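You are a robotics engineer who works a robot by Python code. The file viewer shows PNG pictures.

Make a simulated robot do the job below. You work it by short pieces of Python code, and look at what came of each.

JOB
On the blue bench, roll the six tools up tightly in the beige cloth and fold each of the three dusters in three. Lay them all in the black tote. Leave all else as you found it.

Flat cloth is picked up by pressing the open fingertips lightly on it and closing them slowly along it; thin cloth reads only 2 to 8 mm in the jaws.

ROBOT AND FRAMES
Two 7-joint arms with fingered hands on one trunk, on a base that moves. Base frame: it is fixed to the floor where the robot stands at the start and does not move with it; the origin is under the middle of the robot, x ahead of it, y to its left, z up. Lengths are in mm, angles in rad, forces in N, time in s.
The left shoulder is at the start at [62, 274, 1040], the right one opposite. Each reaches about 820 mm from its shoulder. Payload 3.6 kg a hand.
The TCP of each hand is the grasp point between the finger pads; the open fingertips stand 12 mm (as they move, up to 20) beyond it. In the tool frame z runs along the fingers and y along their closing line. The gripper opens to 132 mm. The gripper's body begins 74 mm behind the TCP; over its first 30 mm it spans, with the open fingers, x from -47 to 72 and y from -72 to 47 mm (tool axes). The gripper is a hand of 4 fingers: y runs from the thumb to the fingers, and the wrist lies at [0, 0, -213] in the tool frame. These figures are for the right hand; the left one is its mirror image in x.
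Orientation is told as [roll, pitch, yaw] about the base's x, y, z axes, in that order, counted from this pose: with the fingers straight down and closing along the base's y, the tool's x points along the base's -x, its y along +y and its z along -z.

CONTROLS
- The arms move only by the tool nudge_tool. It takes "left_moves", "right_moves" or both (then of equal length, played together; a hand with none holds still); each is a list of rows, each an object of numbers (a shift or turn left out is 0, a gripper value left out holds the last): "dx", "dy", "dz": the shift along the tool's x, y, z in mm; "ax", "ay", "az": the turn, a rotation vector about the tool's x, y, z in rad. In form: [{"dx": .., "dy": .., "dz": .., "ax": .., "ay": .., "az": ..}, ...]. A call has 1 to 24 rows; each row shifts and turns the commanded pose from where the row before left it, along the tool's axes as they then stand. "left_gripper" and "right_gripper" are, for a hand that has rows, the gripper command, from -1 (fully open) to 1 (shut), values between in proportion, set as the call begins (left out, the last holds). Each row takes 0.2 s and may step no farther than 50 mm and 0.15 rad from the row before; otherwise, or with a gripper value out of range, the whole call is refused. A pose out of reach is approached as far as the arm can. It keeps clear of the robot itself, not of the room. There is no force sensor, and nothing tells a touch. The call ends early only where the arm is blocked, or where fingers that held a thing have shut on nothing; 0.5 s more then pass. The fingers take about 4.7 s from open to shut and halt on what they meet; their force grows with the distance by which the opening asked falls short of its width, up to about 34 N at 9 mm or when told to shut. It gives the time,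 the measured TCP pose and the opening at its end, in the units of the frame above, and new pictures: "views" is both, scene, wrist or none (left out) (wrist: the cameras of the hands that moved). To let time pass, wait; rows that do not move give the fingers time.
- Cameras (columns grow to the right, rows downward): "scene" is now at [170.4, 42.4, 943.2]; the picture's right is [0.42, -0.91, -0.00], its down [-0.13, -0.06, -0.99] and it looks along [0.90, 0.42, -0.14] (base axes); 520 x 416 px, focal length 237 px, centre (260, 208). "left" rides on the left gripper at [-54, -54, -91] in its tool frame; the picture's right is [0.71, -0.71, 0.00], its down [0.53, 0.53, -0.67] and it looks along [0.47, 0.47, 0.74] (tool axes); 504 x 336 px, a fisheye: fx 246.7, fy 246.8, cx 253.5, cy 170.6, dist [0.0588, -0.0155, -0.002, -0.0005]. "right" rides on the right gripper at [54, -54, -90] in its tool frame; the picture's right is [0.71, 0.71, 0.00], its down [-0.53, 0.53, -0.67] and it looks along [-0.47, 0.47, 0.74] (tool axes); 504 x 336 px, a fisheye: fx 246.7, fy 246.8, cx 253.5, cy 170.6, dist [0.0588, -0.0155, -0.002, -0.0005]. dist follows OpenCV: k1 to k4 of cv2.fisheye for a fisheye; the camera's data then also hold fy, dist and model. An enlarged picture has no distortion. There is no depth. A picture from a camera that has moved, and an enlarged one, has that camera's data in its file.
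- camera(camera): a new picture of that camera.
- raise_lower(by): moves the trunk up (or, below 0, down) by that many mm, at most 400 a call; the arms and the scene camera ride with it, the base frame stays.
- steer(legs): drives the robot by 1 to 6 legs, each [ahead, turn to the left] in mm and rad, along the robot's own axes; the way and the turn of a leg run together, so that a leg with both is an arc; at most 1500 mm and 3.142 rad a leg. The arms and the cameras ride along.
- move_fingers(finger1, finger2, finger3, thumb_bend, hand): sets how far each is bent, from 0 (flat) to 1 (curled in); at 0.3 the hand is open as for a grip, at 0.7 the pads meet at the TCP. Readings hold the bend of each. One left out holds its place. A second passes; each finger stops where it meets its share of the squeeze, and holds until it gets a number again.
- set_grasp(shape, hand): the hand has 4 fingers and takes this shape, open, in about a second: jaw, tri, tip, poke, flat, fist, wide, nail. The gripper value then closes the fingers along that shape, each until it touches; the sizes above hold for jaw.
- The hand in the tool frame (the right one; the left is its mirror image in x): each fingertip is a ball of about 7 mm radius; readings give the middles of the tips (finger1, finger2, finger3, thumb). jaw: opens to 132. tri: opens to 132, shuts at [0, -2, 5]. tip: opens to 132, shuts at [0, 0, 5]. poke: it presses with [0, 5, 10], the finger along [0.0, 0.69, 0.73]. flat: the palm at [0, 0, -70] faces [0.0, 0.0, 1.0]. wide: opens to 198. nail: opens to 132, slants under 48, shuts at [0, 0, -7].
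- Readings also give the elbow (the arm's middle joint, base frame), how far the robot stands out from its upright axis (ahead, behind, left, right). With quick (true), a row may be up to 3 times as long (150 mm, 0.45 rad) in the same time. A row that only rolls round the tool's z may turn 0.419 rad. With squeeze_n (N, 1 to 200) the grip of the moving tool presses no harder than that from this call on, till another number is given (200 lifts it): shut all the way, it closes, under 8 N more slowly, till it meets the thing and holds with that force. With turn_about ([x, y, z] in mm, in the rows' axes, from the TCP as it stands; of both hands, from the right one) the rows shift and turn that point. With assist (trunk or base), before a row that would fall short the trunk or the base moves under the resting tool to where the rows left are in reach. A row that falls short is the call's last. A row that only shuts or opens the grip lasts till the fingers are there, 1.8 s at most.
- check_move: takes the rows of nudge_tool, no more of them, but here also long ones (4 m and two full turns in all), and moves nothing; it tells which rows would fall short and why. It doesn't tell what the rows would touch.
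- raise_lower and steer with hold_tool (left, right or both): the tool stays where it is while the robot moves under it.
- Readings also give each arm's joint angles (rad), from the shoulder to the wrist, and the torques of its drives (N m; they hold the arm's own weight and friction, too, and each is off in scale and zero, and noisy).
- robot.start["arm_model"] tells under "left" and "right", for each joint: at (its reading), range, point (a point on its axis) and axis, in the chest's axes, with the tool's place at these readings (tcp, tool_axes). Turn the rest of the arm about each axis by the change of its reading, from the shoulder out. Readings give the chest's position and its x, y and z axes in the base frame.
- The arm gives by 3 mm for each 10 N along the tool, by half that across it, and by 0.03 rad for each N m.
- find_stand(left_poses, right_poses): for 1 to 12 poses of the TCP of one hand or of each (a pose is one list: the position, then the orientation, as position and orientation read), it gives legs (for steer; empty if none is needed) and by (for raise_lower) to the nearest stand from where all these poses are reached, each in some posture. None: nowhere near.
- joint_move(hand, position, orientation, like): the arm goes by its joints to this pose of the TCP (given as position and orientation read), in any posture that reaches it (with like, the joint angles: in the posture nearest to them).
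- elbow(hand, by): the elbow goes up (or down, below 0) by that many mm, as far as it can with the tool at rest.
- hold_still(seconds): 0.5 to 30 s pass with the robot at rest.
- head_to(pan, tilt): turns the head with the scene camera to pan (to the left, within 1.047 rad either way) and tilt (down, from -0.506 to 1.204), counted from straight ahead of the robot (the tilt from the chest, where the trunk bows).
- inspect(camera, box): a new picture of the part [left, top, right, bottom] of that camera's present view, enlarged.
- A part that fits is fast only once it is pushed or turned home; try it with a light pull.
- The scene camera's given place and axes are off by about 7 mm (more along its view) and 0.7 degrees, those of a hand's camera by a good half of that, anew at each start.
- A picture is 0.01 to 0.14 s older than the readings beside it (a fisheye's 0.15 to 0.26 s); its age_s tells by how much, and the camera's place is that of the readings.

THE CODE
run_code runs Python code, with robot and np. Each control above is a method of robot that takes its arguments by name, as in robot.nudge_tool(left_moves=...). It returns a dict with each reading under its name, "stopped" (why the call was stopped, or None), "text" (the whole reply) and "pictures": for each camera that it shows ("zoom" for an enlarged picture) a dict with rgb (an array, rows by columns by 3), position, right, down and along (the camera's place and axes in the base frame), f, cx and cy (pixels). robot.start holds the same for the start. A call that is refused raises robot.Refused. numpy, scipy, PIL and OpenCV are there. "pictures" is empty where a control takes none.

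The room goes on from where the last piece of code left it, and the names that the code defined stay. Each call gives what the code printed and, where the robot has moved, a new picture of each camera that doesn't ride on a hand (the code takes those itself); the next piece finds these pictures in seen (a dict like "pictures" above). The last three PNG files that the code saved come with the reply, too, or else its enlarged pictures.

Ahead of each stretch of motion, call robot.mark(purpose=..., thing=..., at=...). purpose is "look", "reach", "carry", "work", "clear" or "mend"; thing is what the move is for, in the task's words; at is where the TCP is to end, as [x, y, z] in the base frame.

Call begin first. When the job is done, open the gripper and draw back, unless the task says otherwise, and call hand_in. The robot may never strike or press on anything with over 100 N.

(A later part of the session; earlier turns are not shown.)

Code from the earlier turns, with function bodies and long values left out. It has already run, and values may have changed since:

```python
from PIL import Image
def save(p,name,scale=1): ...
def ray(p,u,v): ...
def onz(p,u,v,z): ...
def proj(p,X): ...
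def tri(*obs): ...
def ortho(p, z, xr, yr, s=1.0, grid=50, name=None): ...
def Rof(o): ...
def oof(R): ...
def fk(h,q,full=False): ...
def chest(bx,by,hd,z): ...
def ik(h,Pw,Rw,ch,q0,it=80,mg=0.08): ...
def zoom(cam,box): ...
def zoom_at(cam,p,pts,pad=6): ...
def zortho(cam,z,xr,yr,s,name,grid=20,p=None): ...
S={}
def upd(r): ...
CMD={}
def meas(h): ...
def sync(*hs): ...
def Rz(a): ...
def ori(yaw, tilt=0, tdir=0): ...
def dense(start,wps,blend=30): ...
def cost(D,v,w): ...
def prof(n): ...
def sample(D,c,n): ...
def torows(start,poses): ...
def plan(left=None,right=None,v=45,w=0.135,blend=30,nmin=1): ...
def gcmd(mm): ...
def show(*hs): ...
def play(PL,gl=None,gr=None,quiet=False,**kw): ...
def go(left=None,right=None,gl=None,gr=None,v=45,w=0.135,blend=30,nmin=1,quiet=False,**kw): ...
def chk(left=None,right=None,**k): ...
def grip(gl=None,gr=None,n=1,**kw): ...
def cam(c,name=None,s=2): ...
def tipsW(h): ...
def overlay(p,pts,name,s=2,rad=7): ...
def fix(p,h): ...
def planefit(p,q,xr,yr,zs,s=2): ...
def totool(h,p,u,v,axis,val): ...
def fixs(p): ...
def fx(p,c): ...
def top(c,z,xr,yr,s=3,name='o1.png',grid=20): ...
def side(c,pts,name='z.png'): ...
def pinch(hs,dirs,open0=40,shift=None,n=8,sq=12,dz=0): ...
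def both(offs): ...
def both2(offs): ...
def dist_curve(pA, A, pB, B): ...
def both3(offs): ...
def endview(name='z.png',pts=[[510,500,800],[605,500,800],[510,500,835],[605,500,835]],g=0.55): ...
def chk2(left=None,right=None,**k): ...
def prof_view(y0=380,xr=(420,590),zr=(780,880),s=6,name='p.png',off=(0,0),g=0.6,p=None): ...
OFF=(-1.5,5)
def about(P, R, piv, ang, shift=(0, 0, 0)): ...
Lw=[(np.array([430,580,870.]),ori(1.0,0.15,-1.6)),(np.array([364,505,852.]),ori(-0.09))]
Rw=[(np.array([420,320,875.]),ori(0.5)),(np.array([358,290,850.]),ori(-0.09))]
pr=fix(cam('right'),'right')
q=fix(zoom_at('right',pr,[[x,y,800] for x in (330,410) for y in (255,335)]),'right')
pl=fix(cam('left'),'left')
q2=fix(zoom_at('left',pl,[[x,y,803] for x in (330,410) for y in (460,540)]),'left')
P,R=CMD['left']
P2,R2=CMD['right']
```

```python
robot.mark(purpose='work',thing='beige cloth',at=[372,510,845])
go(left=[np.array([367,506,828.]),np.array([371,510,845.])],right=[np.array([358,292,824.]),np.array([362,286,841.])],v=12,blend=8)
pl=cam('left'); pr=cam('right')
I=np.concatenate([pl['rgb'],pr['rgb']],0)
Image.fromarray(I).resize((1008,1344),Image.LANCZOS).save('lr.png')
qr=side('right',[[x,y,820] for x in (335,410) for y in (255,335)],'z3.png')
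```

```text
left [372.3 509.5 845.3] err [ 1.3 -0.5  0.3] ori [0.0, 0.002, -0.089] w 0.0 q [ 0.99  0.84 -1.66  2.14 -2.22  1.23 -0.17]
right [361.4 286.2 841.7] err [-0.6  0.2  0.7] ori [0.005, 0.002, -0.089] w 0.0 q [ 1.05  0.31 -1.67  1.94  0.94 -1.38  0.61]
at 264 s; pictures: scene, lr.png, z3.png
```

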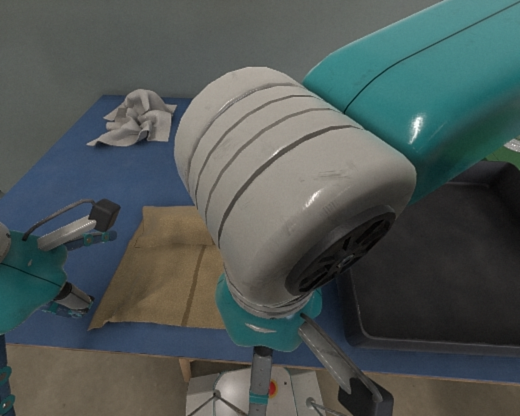

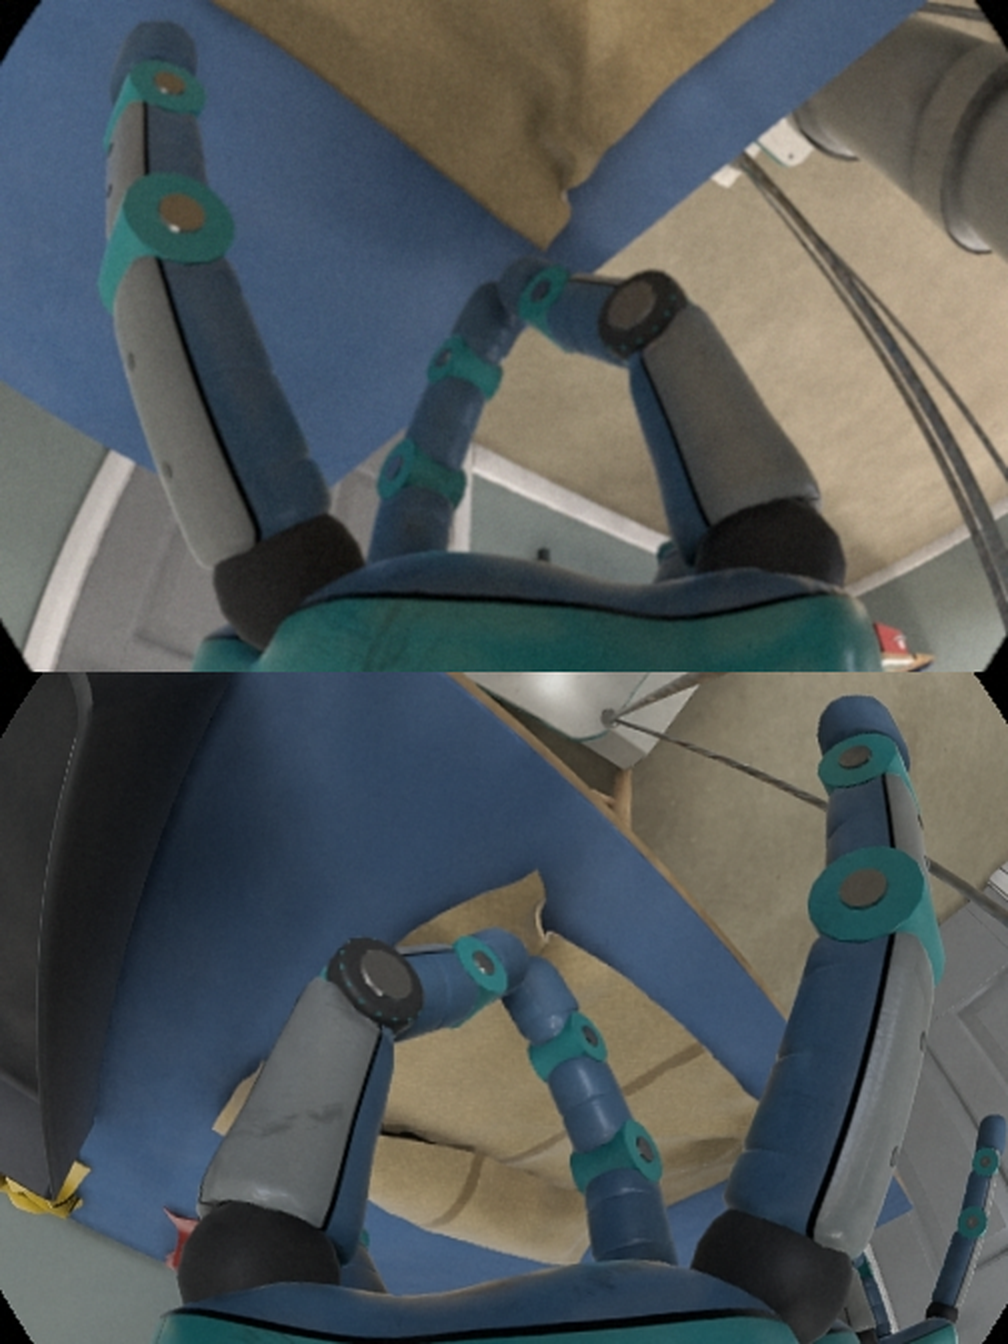

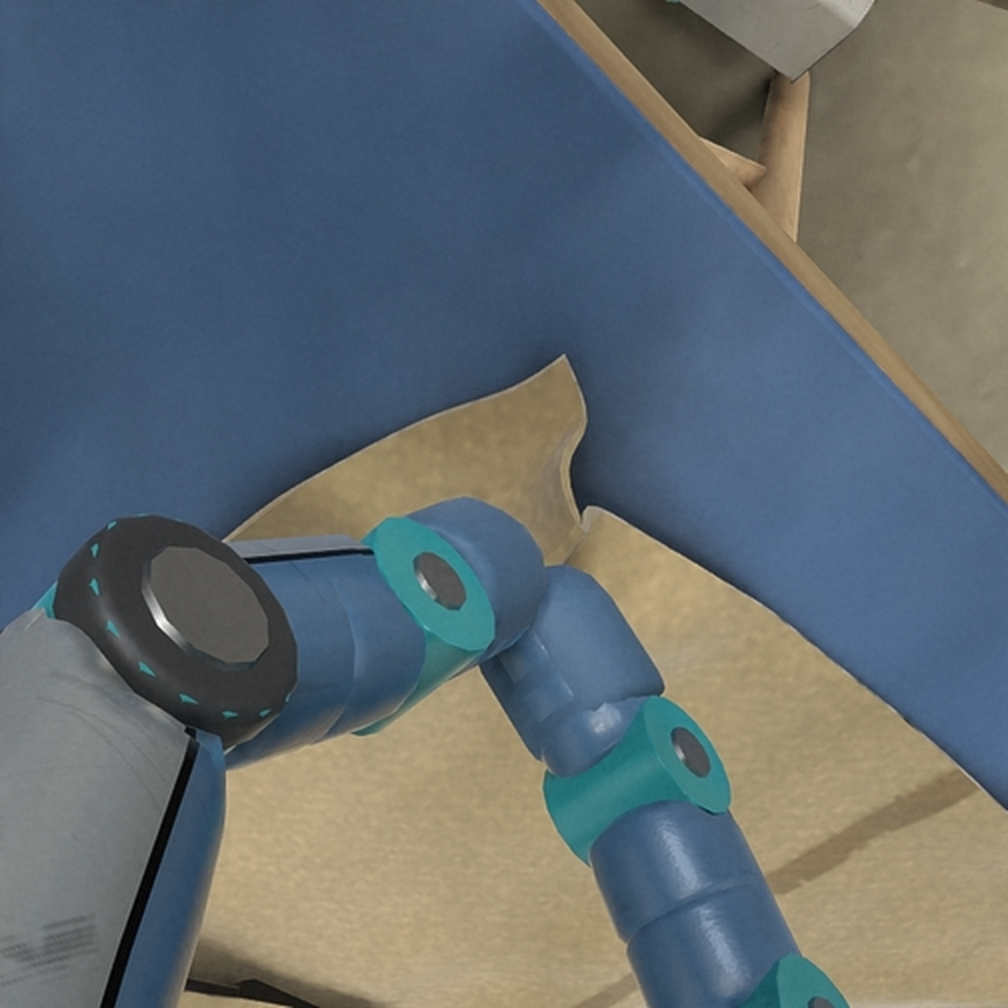

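```python
print(S['left_bend'],S['right_bend'])
robot.mark(purpose='mend',thing='beige cloth',at=[371,500,840])
go(left=[np.array([371,503,840.])],right=[np.array([366,296,838.])],gl=36,gr=36,nmin=5)
pr=fix(cam('right'),'right'); q=fix(zoom_at('right',pr,[[x,y,800] for x in (330,410) for y in (255,335)]),'right')
a=ortho(q,800,(325,415),(250,340),9,grid=10,name='o1.png')
pl=fix(cam('left'),'left'); q2=fix(zoom_at('left',pl,[[x,y,803] for x in (330,410) for y in (460,540)]),'left')
b=ortho(q2,804,(325,415),(455,545),9,grid=10,name='o2.png')
```

```text
[0.1, 0.69, 0.09, 0.7] [0.2, 0.69, 0.17, 0.7]
left [372.4 502.2 840.3] err [ 1.4 -0.8  0.3] ori [0.0, 0.002, -0.089] w 35.2 q [ 0.98  0.81 -1.66  2.12 -2.23  1.24 -0.16]
right [366.  295.9 838.9] err [ 0.  -0.1  0.9] ori [0.005, 0.002, -0.089] w 37.2 q [ 1.05  0.29 -1.66  1.9   0.95 -1.37  0.59]
at 266 s; pictures: scene, o1.png, o2.png
```

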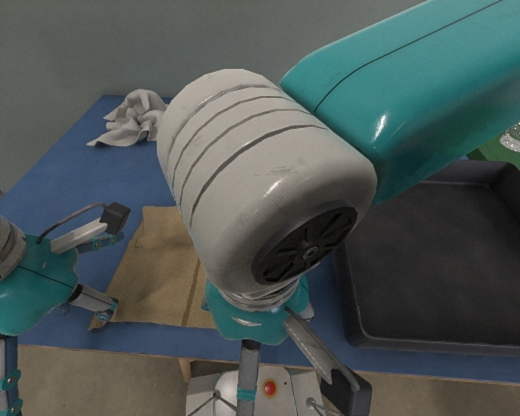

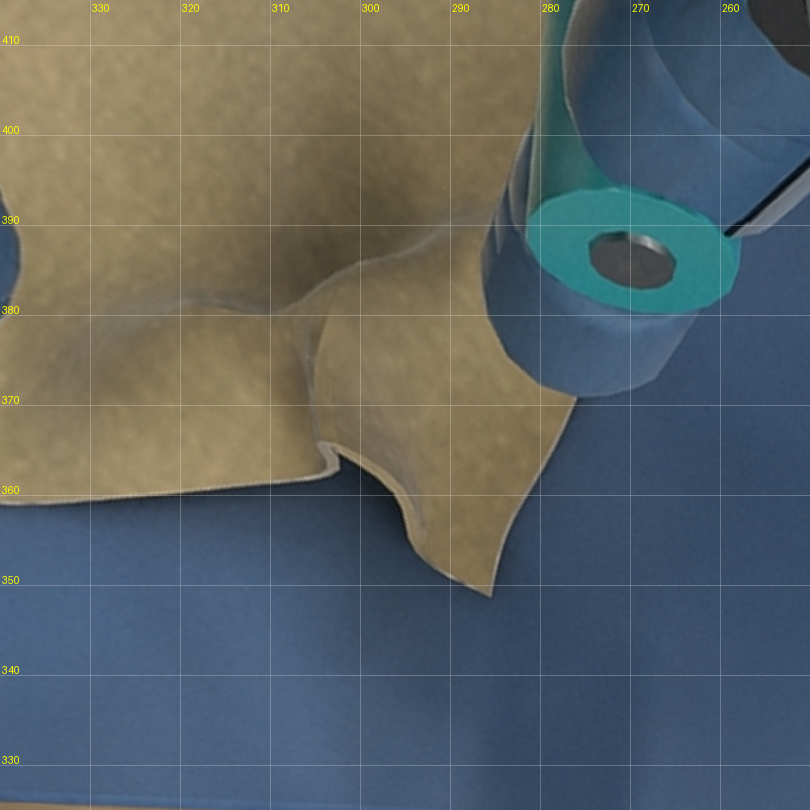

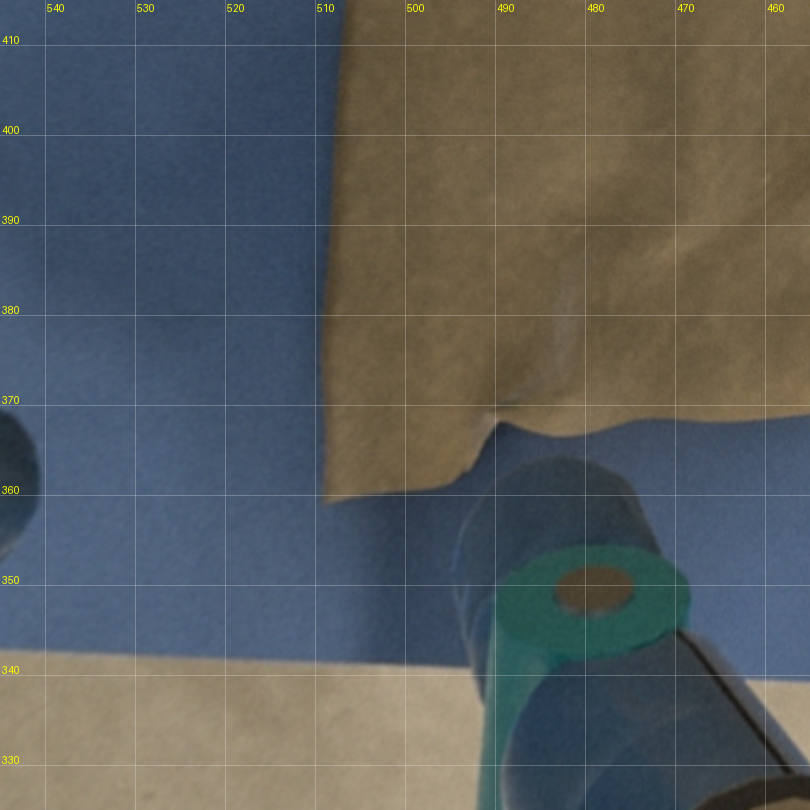

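```python
robot.mark(purpose='reach',thing='beige cloth',at=[377,494,813])
go(left=[np.array([376.5,494.5,826.]),np.array([376.5,494.5,812.5])],right=[np.array([371,293,824.]),np.array([371.5,293,808.5])],gl=24,gr=28,v=10,blend=6)
grip(gl=0,gr=0,n=6,squeeze_n=12)
print(S['left_bend'],S['right_bend'])
ql=side('left',[[x,y,810] for x in (350,405) for y in (465,520)],'z2.png')
qr=side('right',[[x,y,805] for x in (345,405) for y in (265,325)],'z3.png')
```

```text
left [377.9 493.1 814.3] err [ 1.4 -1.4  1.8] ori [0.0, 0.002, -0.089] w 24.0 q [ 0.96  0.74 -1.68  2.03 -2.26  1.2  -0.17]
right [370.6 292.9 809.6] err [-0.9 -0.1  1.1] ori [0.005, 0.0, -0.087] w 28.4 q [ 1.01  0.28 -1.7   1.82  0.91 -1.32  0.55]
left [377.8 492.7 815.1] err [ 1.3 -1.8  2.6] ori [-0.002, 0.0, -0.089] w 0.0 q [ 0.96  0.74 -1.68  2.03 -2.26  1.2  -0.17]
right [370.9 293.4 811.3] err [-0.6  0.4  2.8] ori [0.007, 0.0, -0.089] w 0.0 q [ 1.02  0.28 -1.7   1.82  0.91 -1.32  0.55]
[0.26, 0.71, 0.21, 0.68] [0.26, 0.69, 0.27, 0.7]
at 271 s; pictures: scene, z2.png, z3.png
```

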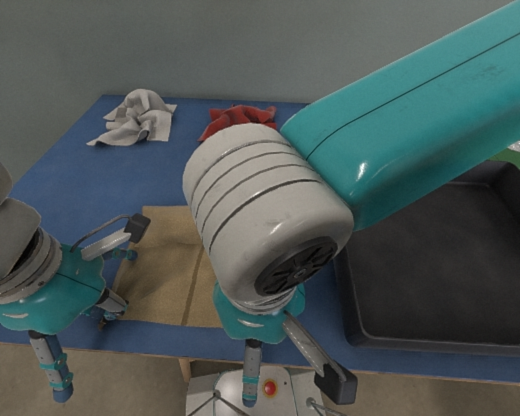

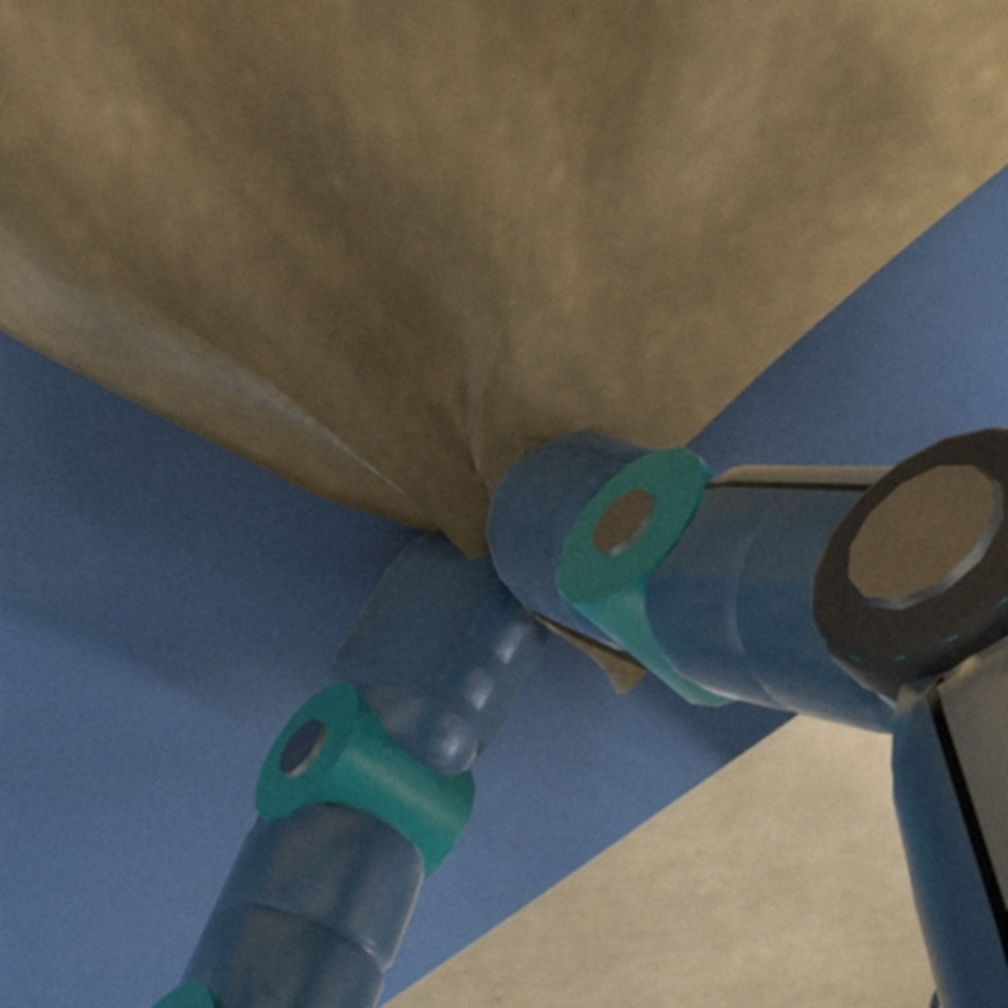

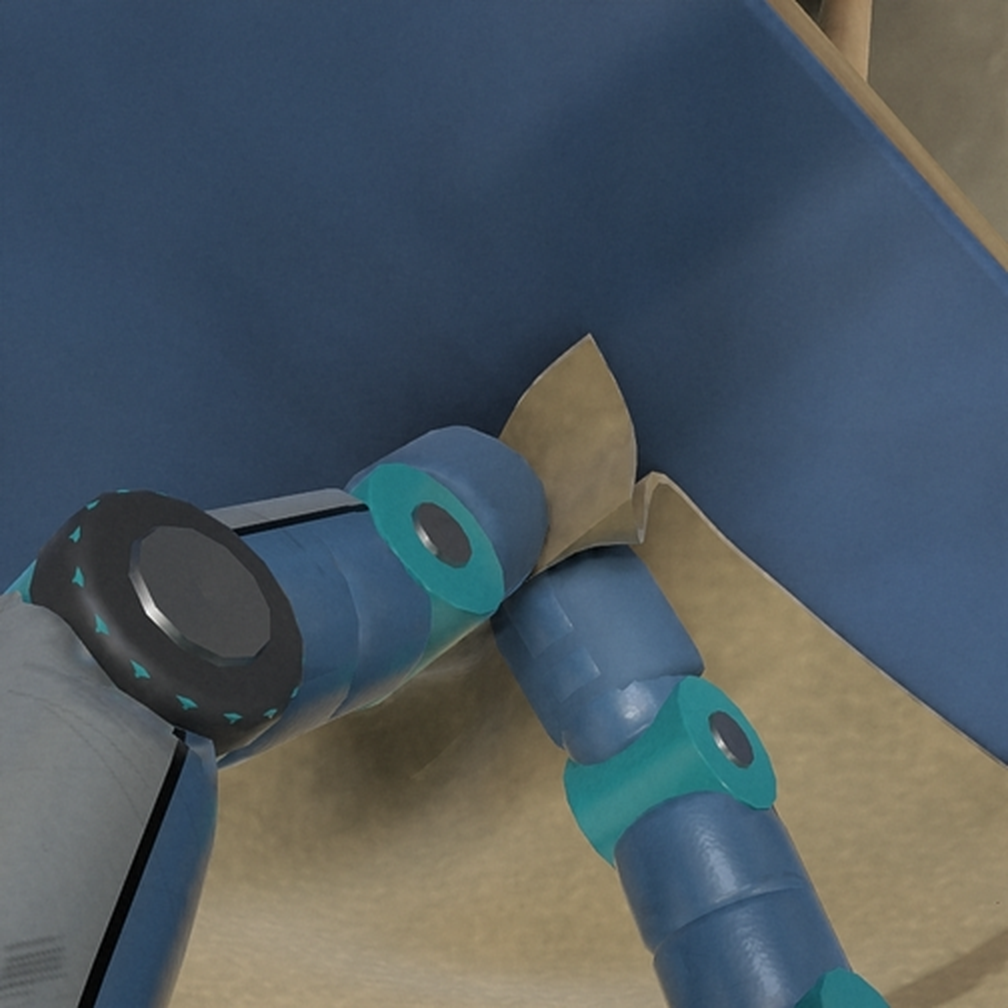

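```python
robot.mark(purpose='work',thing='beige cloth',at=[555,485,880])
path=[(376,835,0.0),(400,875,0.1),(440,905,0.3),(490,915,0.55),(535,900,0.8),(556,876,1.0)]
Lw=[(np.array([x+4*(1-f)-1*f,494-9*f,z+4]),ori(-0.09-0.15*f)) for x,z,f in path]
Rw=[(np.array([x,292-10*f,z]),ori(-0.09+0.3*f)) for x,z,f in path]
print(chk2(Lw,Rw))
go(left=Lw,right=Rw,v=18,blend=20)
print(S['left_bend'],S['right_bend'])
pl=cam('left'); pr=cam('right')
I=np.concatenate([pl['rgb'],pr['rgb']],0)
Image.fromarray(I).resize((1008,1344),Image.LANCZOS).save('lr.png')
q3=side('scene',[[x,y,820] for x in (460,590) for y in (230,520)],'z.png')
```

```text
every row is in reach
left [556.1 484.4 880.1] err [ 1.1 -0.6  0.1] ori [0.0, -0.002, -0.236] w 0.0 q [ 1.2   0.6  -1.51  1.51 -1.81  1.22 -0.77]
right [555.6 281.2 876.6] err [-0.4 -0.8  0.6] ori [0.0, -0.003, 0.204] w 0.0 q [ 1.22  0.44 -1.52  1.51  1.27 -1.25 -0.26]
[0.27, 0.7, 0.21, 0.69] [0.26, 0.69, 0.27, 0.7]
at 278 s; pictures: scene, lr.png, z.png
```

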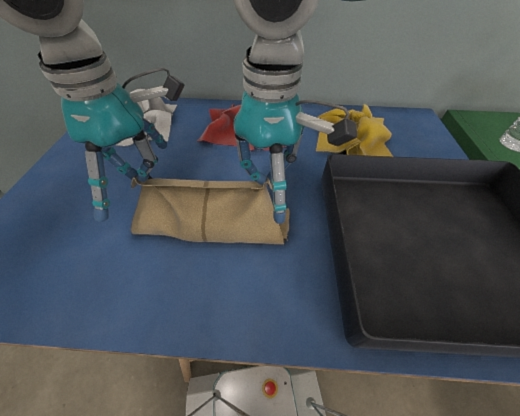

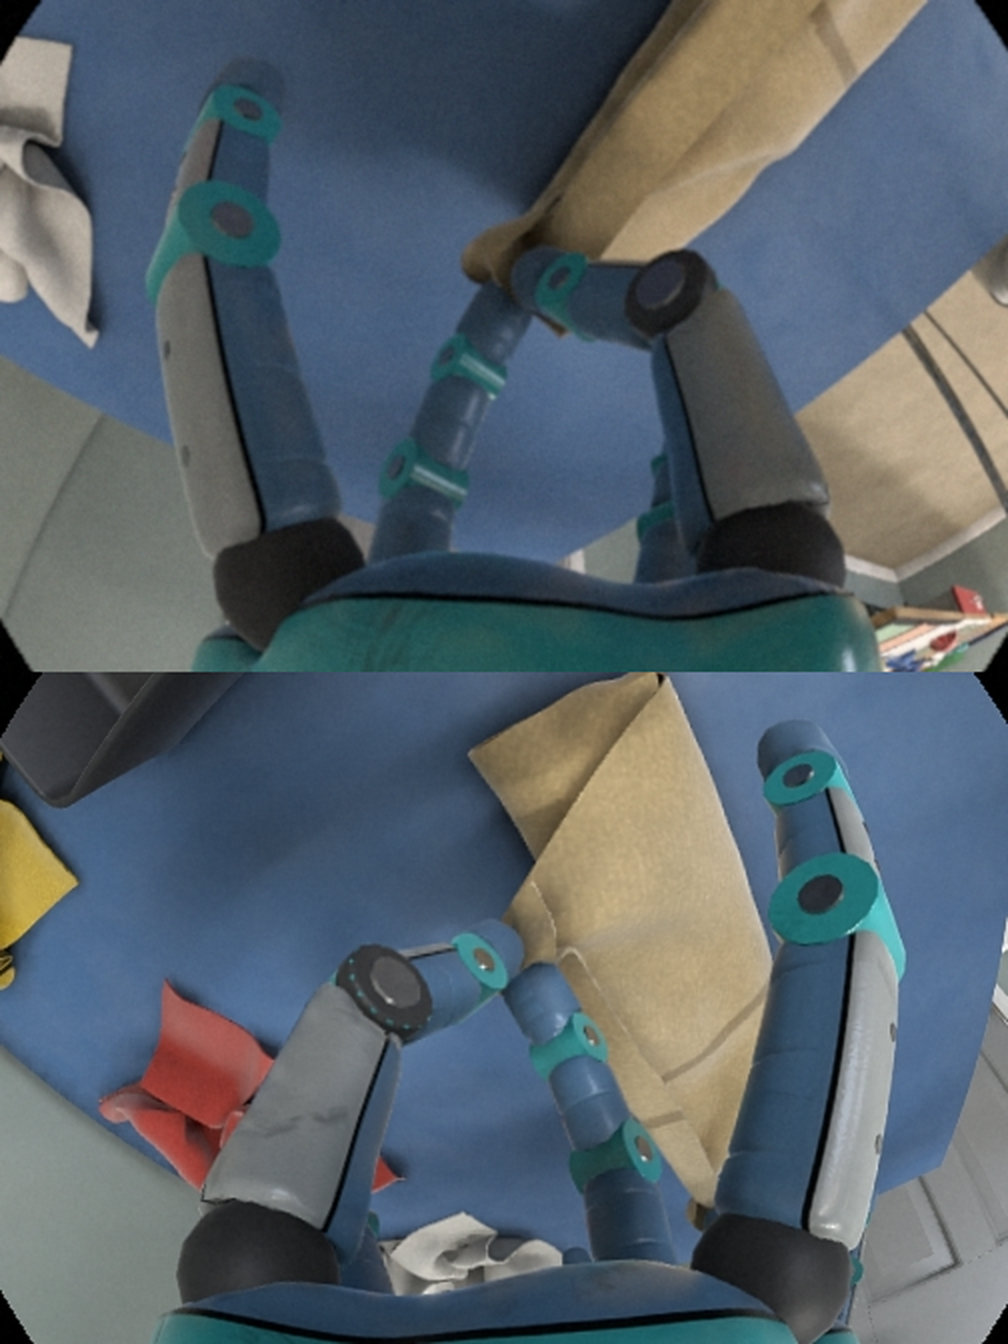

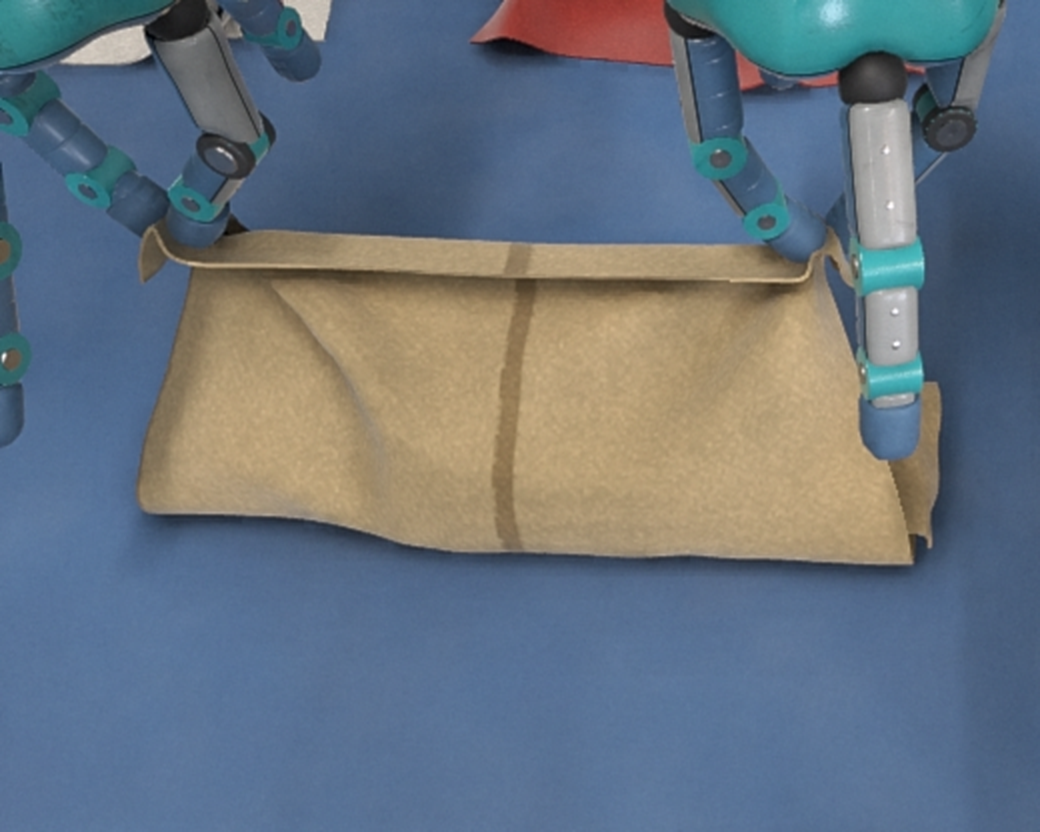

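```python
top('scene',808,(440,620),(220,550),s=3.2,name='o1.png')
pr=fix(cam('right'),'right'); q=fix(zoom_at('right',pr,[[x,y,805] for x in (460,580) for y in (225,330)]),'right')
a=ortho(q,805,(455,585),(220,340),7,grid=10,name='o2.png')
pl=fix(cam('left'),'left'); q2=fix(zoom_at('left',pl,[[x,y,808] for x in (470,600) for y in (360,520)]),'left')
b=ortho(q2,810,(470,600),(350,520),6,grid=10,name='o3.png')
```

```text
at 278 s; pictures: o1.png, o2.png, o3.png
```

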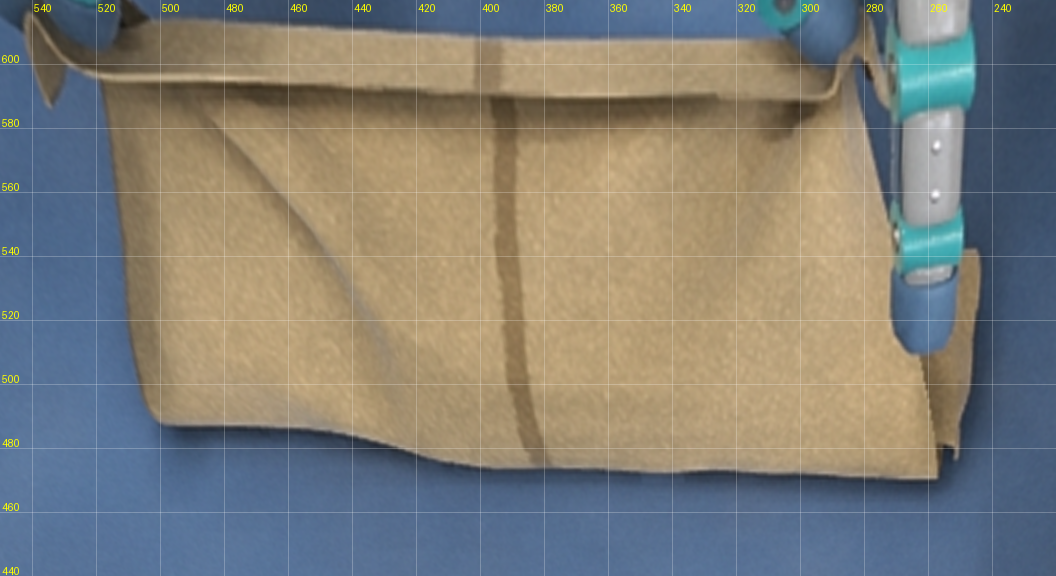

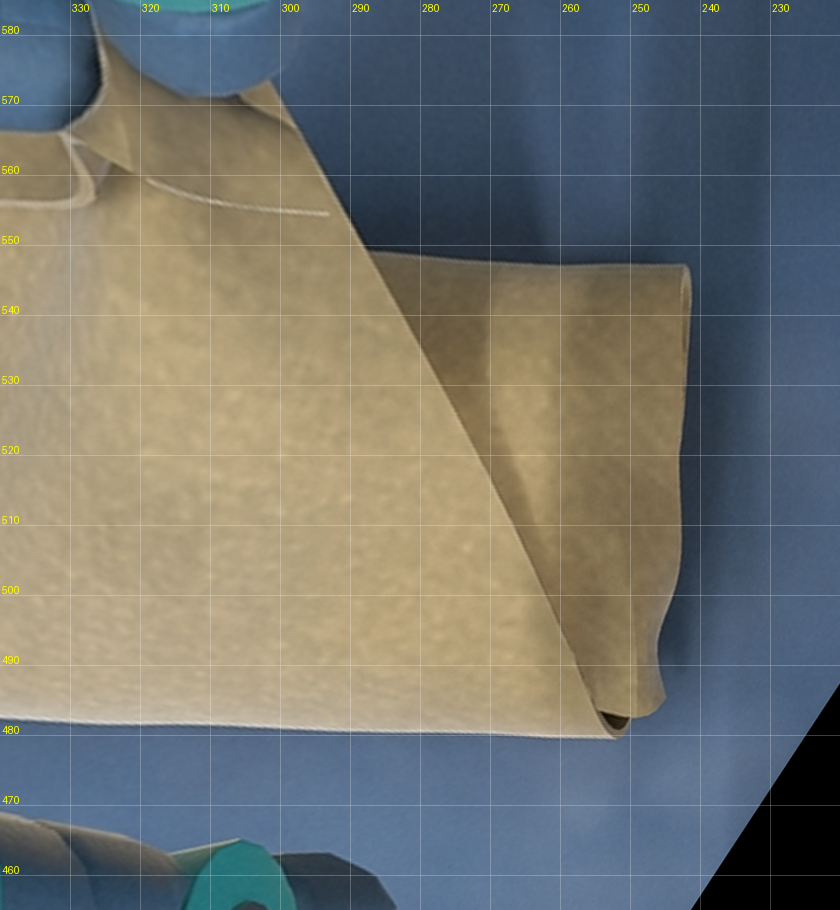

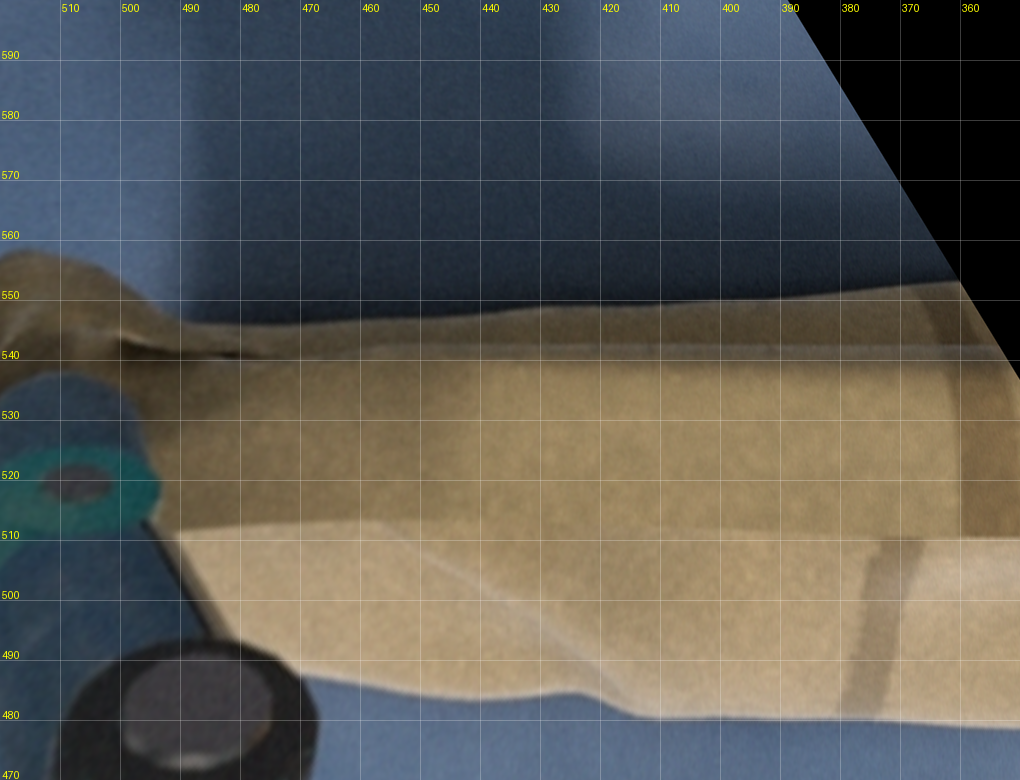

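```python
robot.mark(purpose='work',thing='beige cloth',at=[565,484,820])
Lw=[(np.array([567,484,855.]),ori(-0.32)),(np.array([568,484,836.]),ori(-0.36)),(np.array([565,484,820.]),ori(-0.38))]
Rw=[(np.array([568,281,851.]),ori(0.38)),(np.array([569,281,832.]),ori(0.48)),(np.array([566,281,815.]),ori(0.5))]
print(chk2(Lw,Rw))
go(left=Lw,right=Rw,v=9,blend=10)
pl=cam('left'); pr=cam('right')
I=np.concatenate([pl['rgb'],pr['rgb']],0)
Image.fromarray(I).resize((1008,1344),Image.LANCZOS).save('lr.png')
q3=side('scene',[[x,y,815] for x in (460,590) for y in (230,520)],'z.png')
top('scene',808,(440,620),(220,550),s=3.2,name='o1.png')
```

```text
every row is in reach
left [566.3 483.1 820.7] err [ 1.3 -0.9  0.7] ori [-0.002, -0.005, -0.379] w 0.0 q [ 1.13  0.49 -1.56  1.3  -1.84  1.11 -1.  ]
right [565.5 280.1 815.9] err [-0.5 -0.9  0.9] ori [0.004, -0.004, 0.497] w 0.0 q [ 1.15  0.36 -1.6   1.31  1.26 -1.13 -0.65]
at 280 s; pictures: scene, lr.png, z.png, o1.png
```

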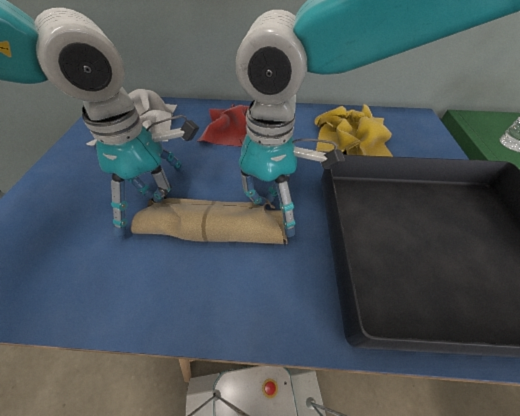

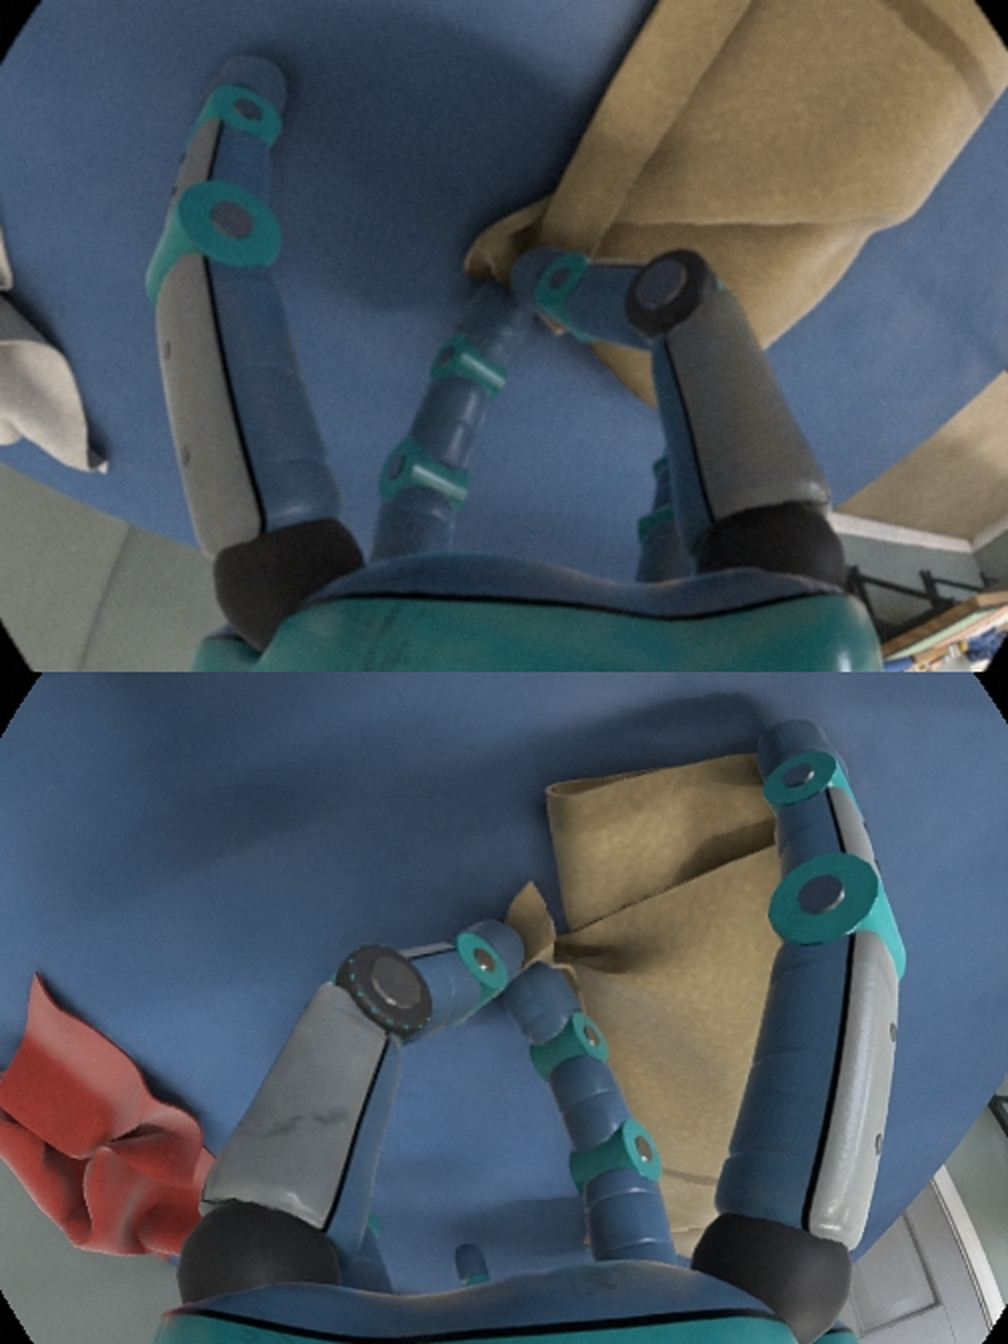

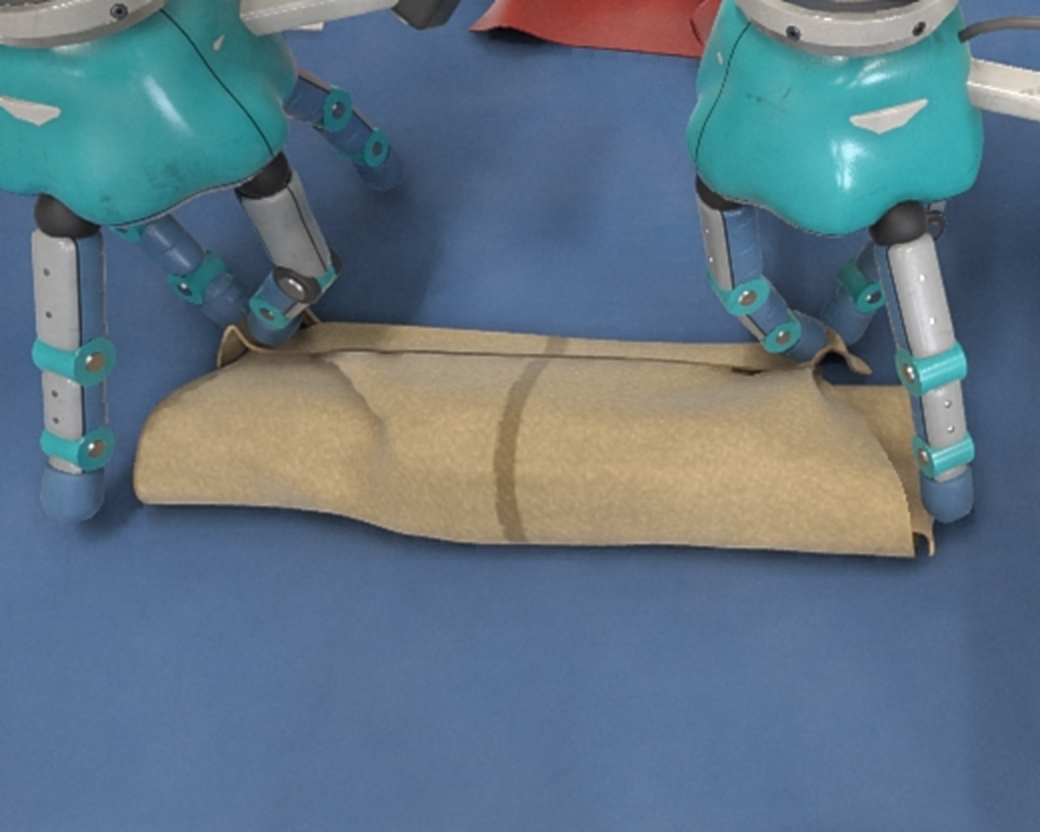

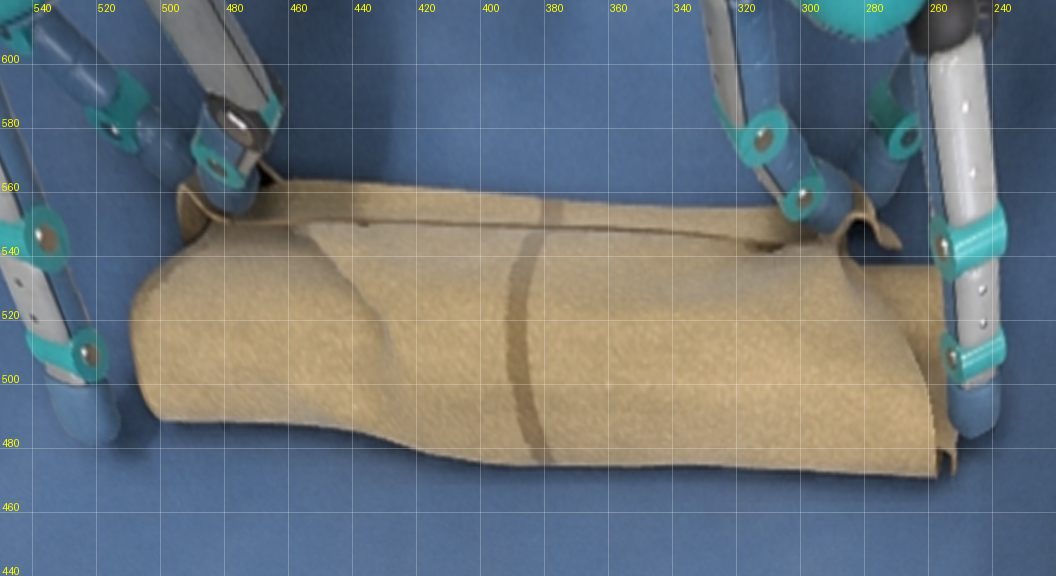

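```python
robot.mark(purpose='clear',thing='beige cloth',at=[572,484,850])
grip(gl=18,gr=18,n=1,quiet=True)
go(left=[np.array([571,485,828.]),np.array([572,487,856.])],right=[np.array([572,280,823.]),np.array([572,280,856.])],v=12,blend=8,quiet=True)
robot.mark(purpose='reach',thing='rolled tools',at=[520,378,875])
Lv=[(np.array([545,570,880.]),ori(1.0,0.15,-1.65)),(np.array([520,650,848.]),ori(2.3,0.48,-1.62))]
Rv=[(np.array([550,320,885.]),ori(1.0)),(np.array([520,378,875.]),ori(1.53))]
print(chk2(Lv,Rv))
go(left=Lv,right=Rv,gl=110,gr=92)
prof_view(378,(440,610),(770,880),off=OFF)
q=endview('z.png',pts=[[465,505,795],[590,505,795],[465,505,845],[590,505,845]])
top('scene',808,(440,620),(220,550),s=3.2,name='o1.png')
```

```text
every row is in reach
left [521.3 649.5 848.9] err [ 1.3 -0.5  0.9] ori [0.353, 0.333, 2.36] w 108.4 q [ 0.81  1.   -1.21  1.34 -1.29  1.04  0.83]
right [519.8 378.  876.2] err [-0.2  0.   1.2] ori [-0.002, 0.0, 1.527] w 90.4 q [ 1.33  0.15 -1.6   1.28  1.37 -1.22 -1.51]
at 288 s; pictures: scene, p.png, z.png, o1.png
```

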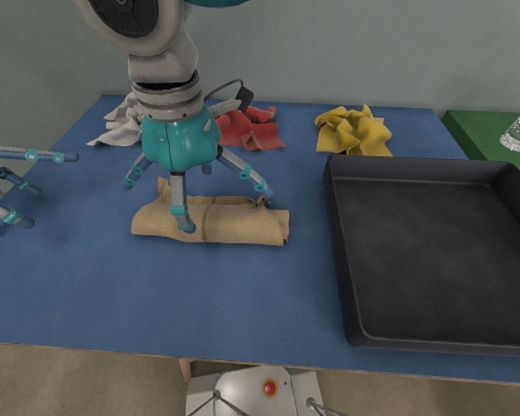

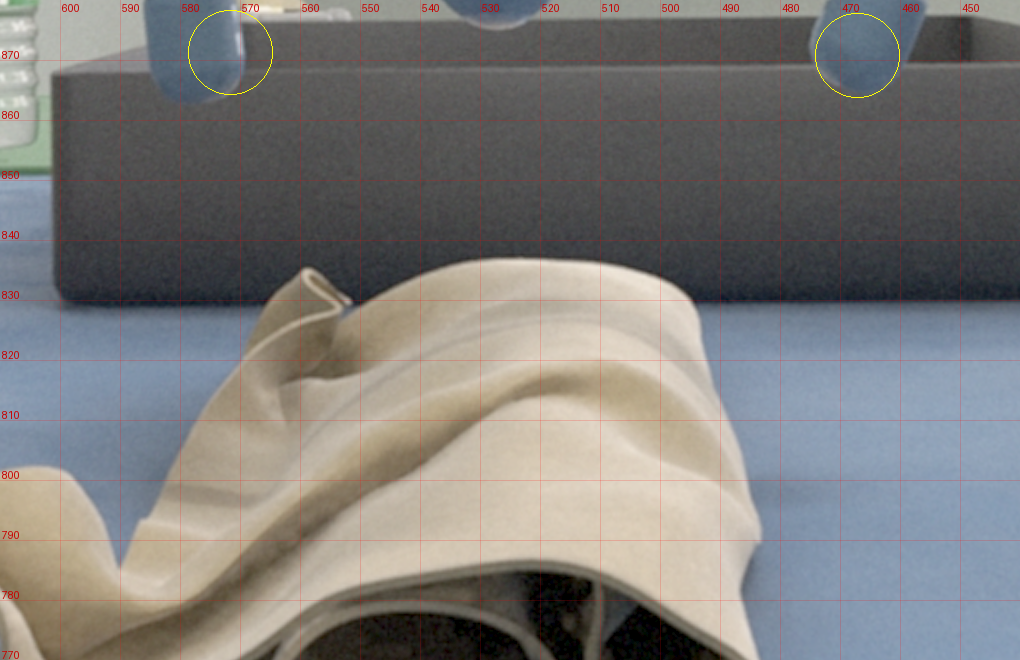

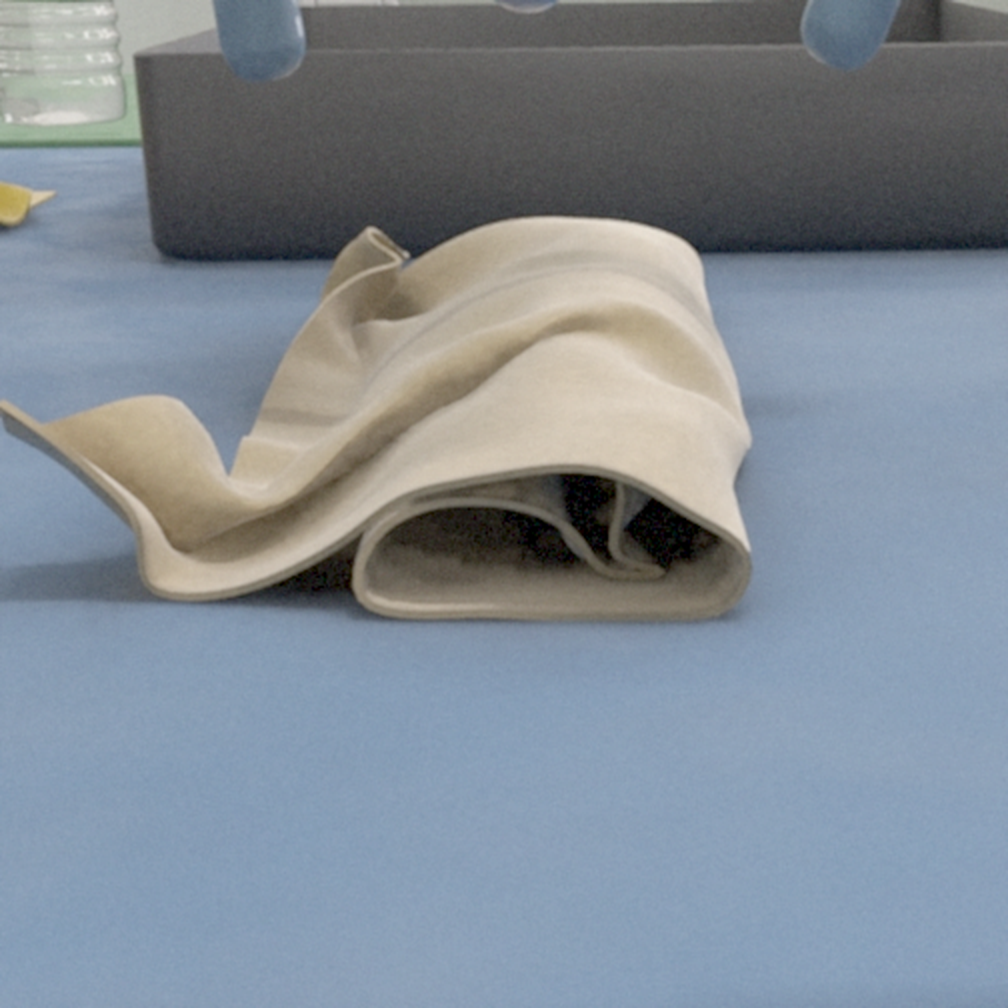

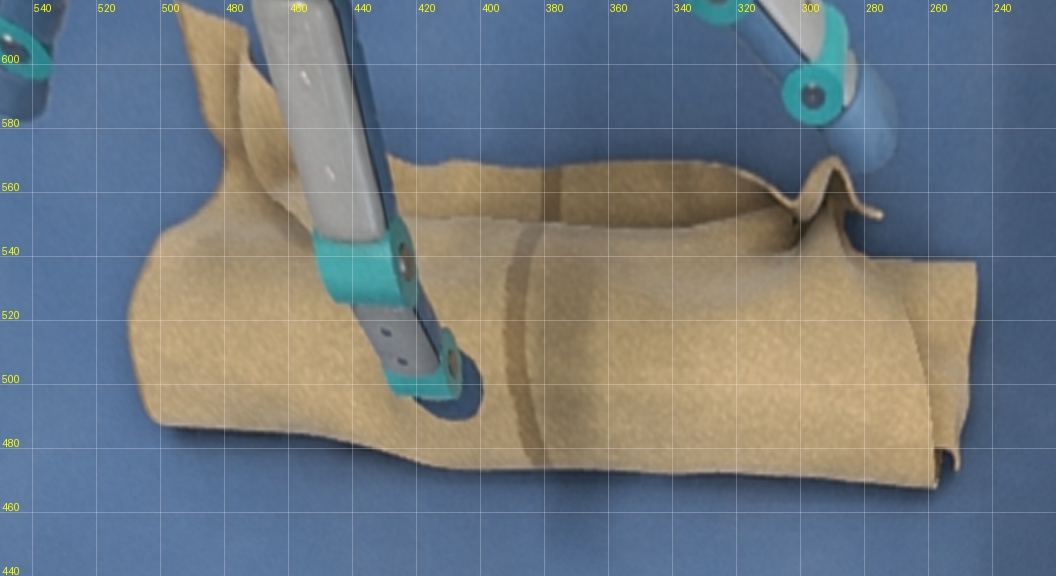

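```python
robot.mark(purpose='reach',thing='rolled tools',at=[519,380,813])
upd(robot.set_grasp(shape='jaw',hand='right'))
Rg=ori(0.755)
go(right=[(np.array([519,380,850.]),Rg),(np.array([519,380,826.]),Rg)],gr=120,v=20)
print(tipsW('right').round(1))
OFF=(0.5,5)
prof_view(380,(440,610),(770,880),off=OFF)
top('scene',808,(440,620),(220,550),s=3.2,name='o1.png')
pr=cam('right','r.png')
```

```text
right [519.2 379.4 826.6] err [ 0.2 -0.6  0.6] ori [0.003, 0.005, 0.751] w 118.0 q [ 1.22  0.07 -1.59  1.13  1.3  -1.18 -0.81]
[[470.7 334.2 821.5]
 [473.2 428.5 821.8]
 [567.3 424.7 821. ]
 [565.2 330.5 820.8]]
at 291 s; pictures: scene, p.png, o1.png, r.png
```

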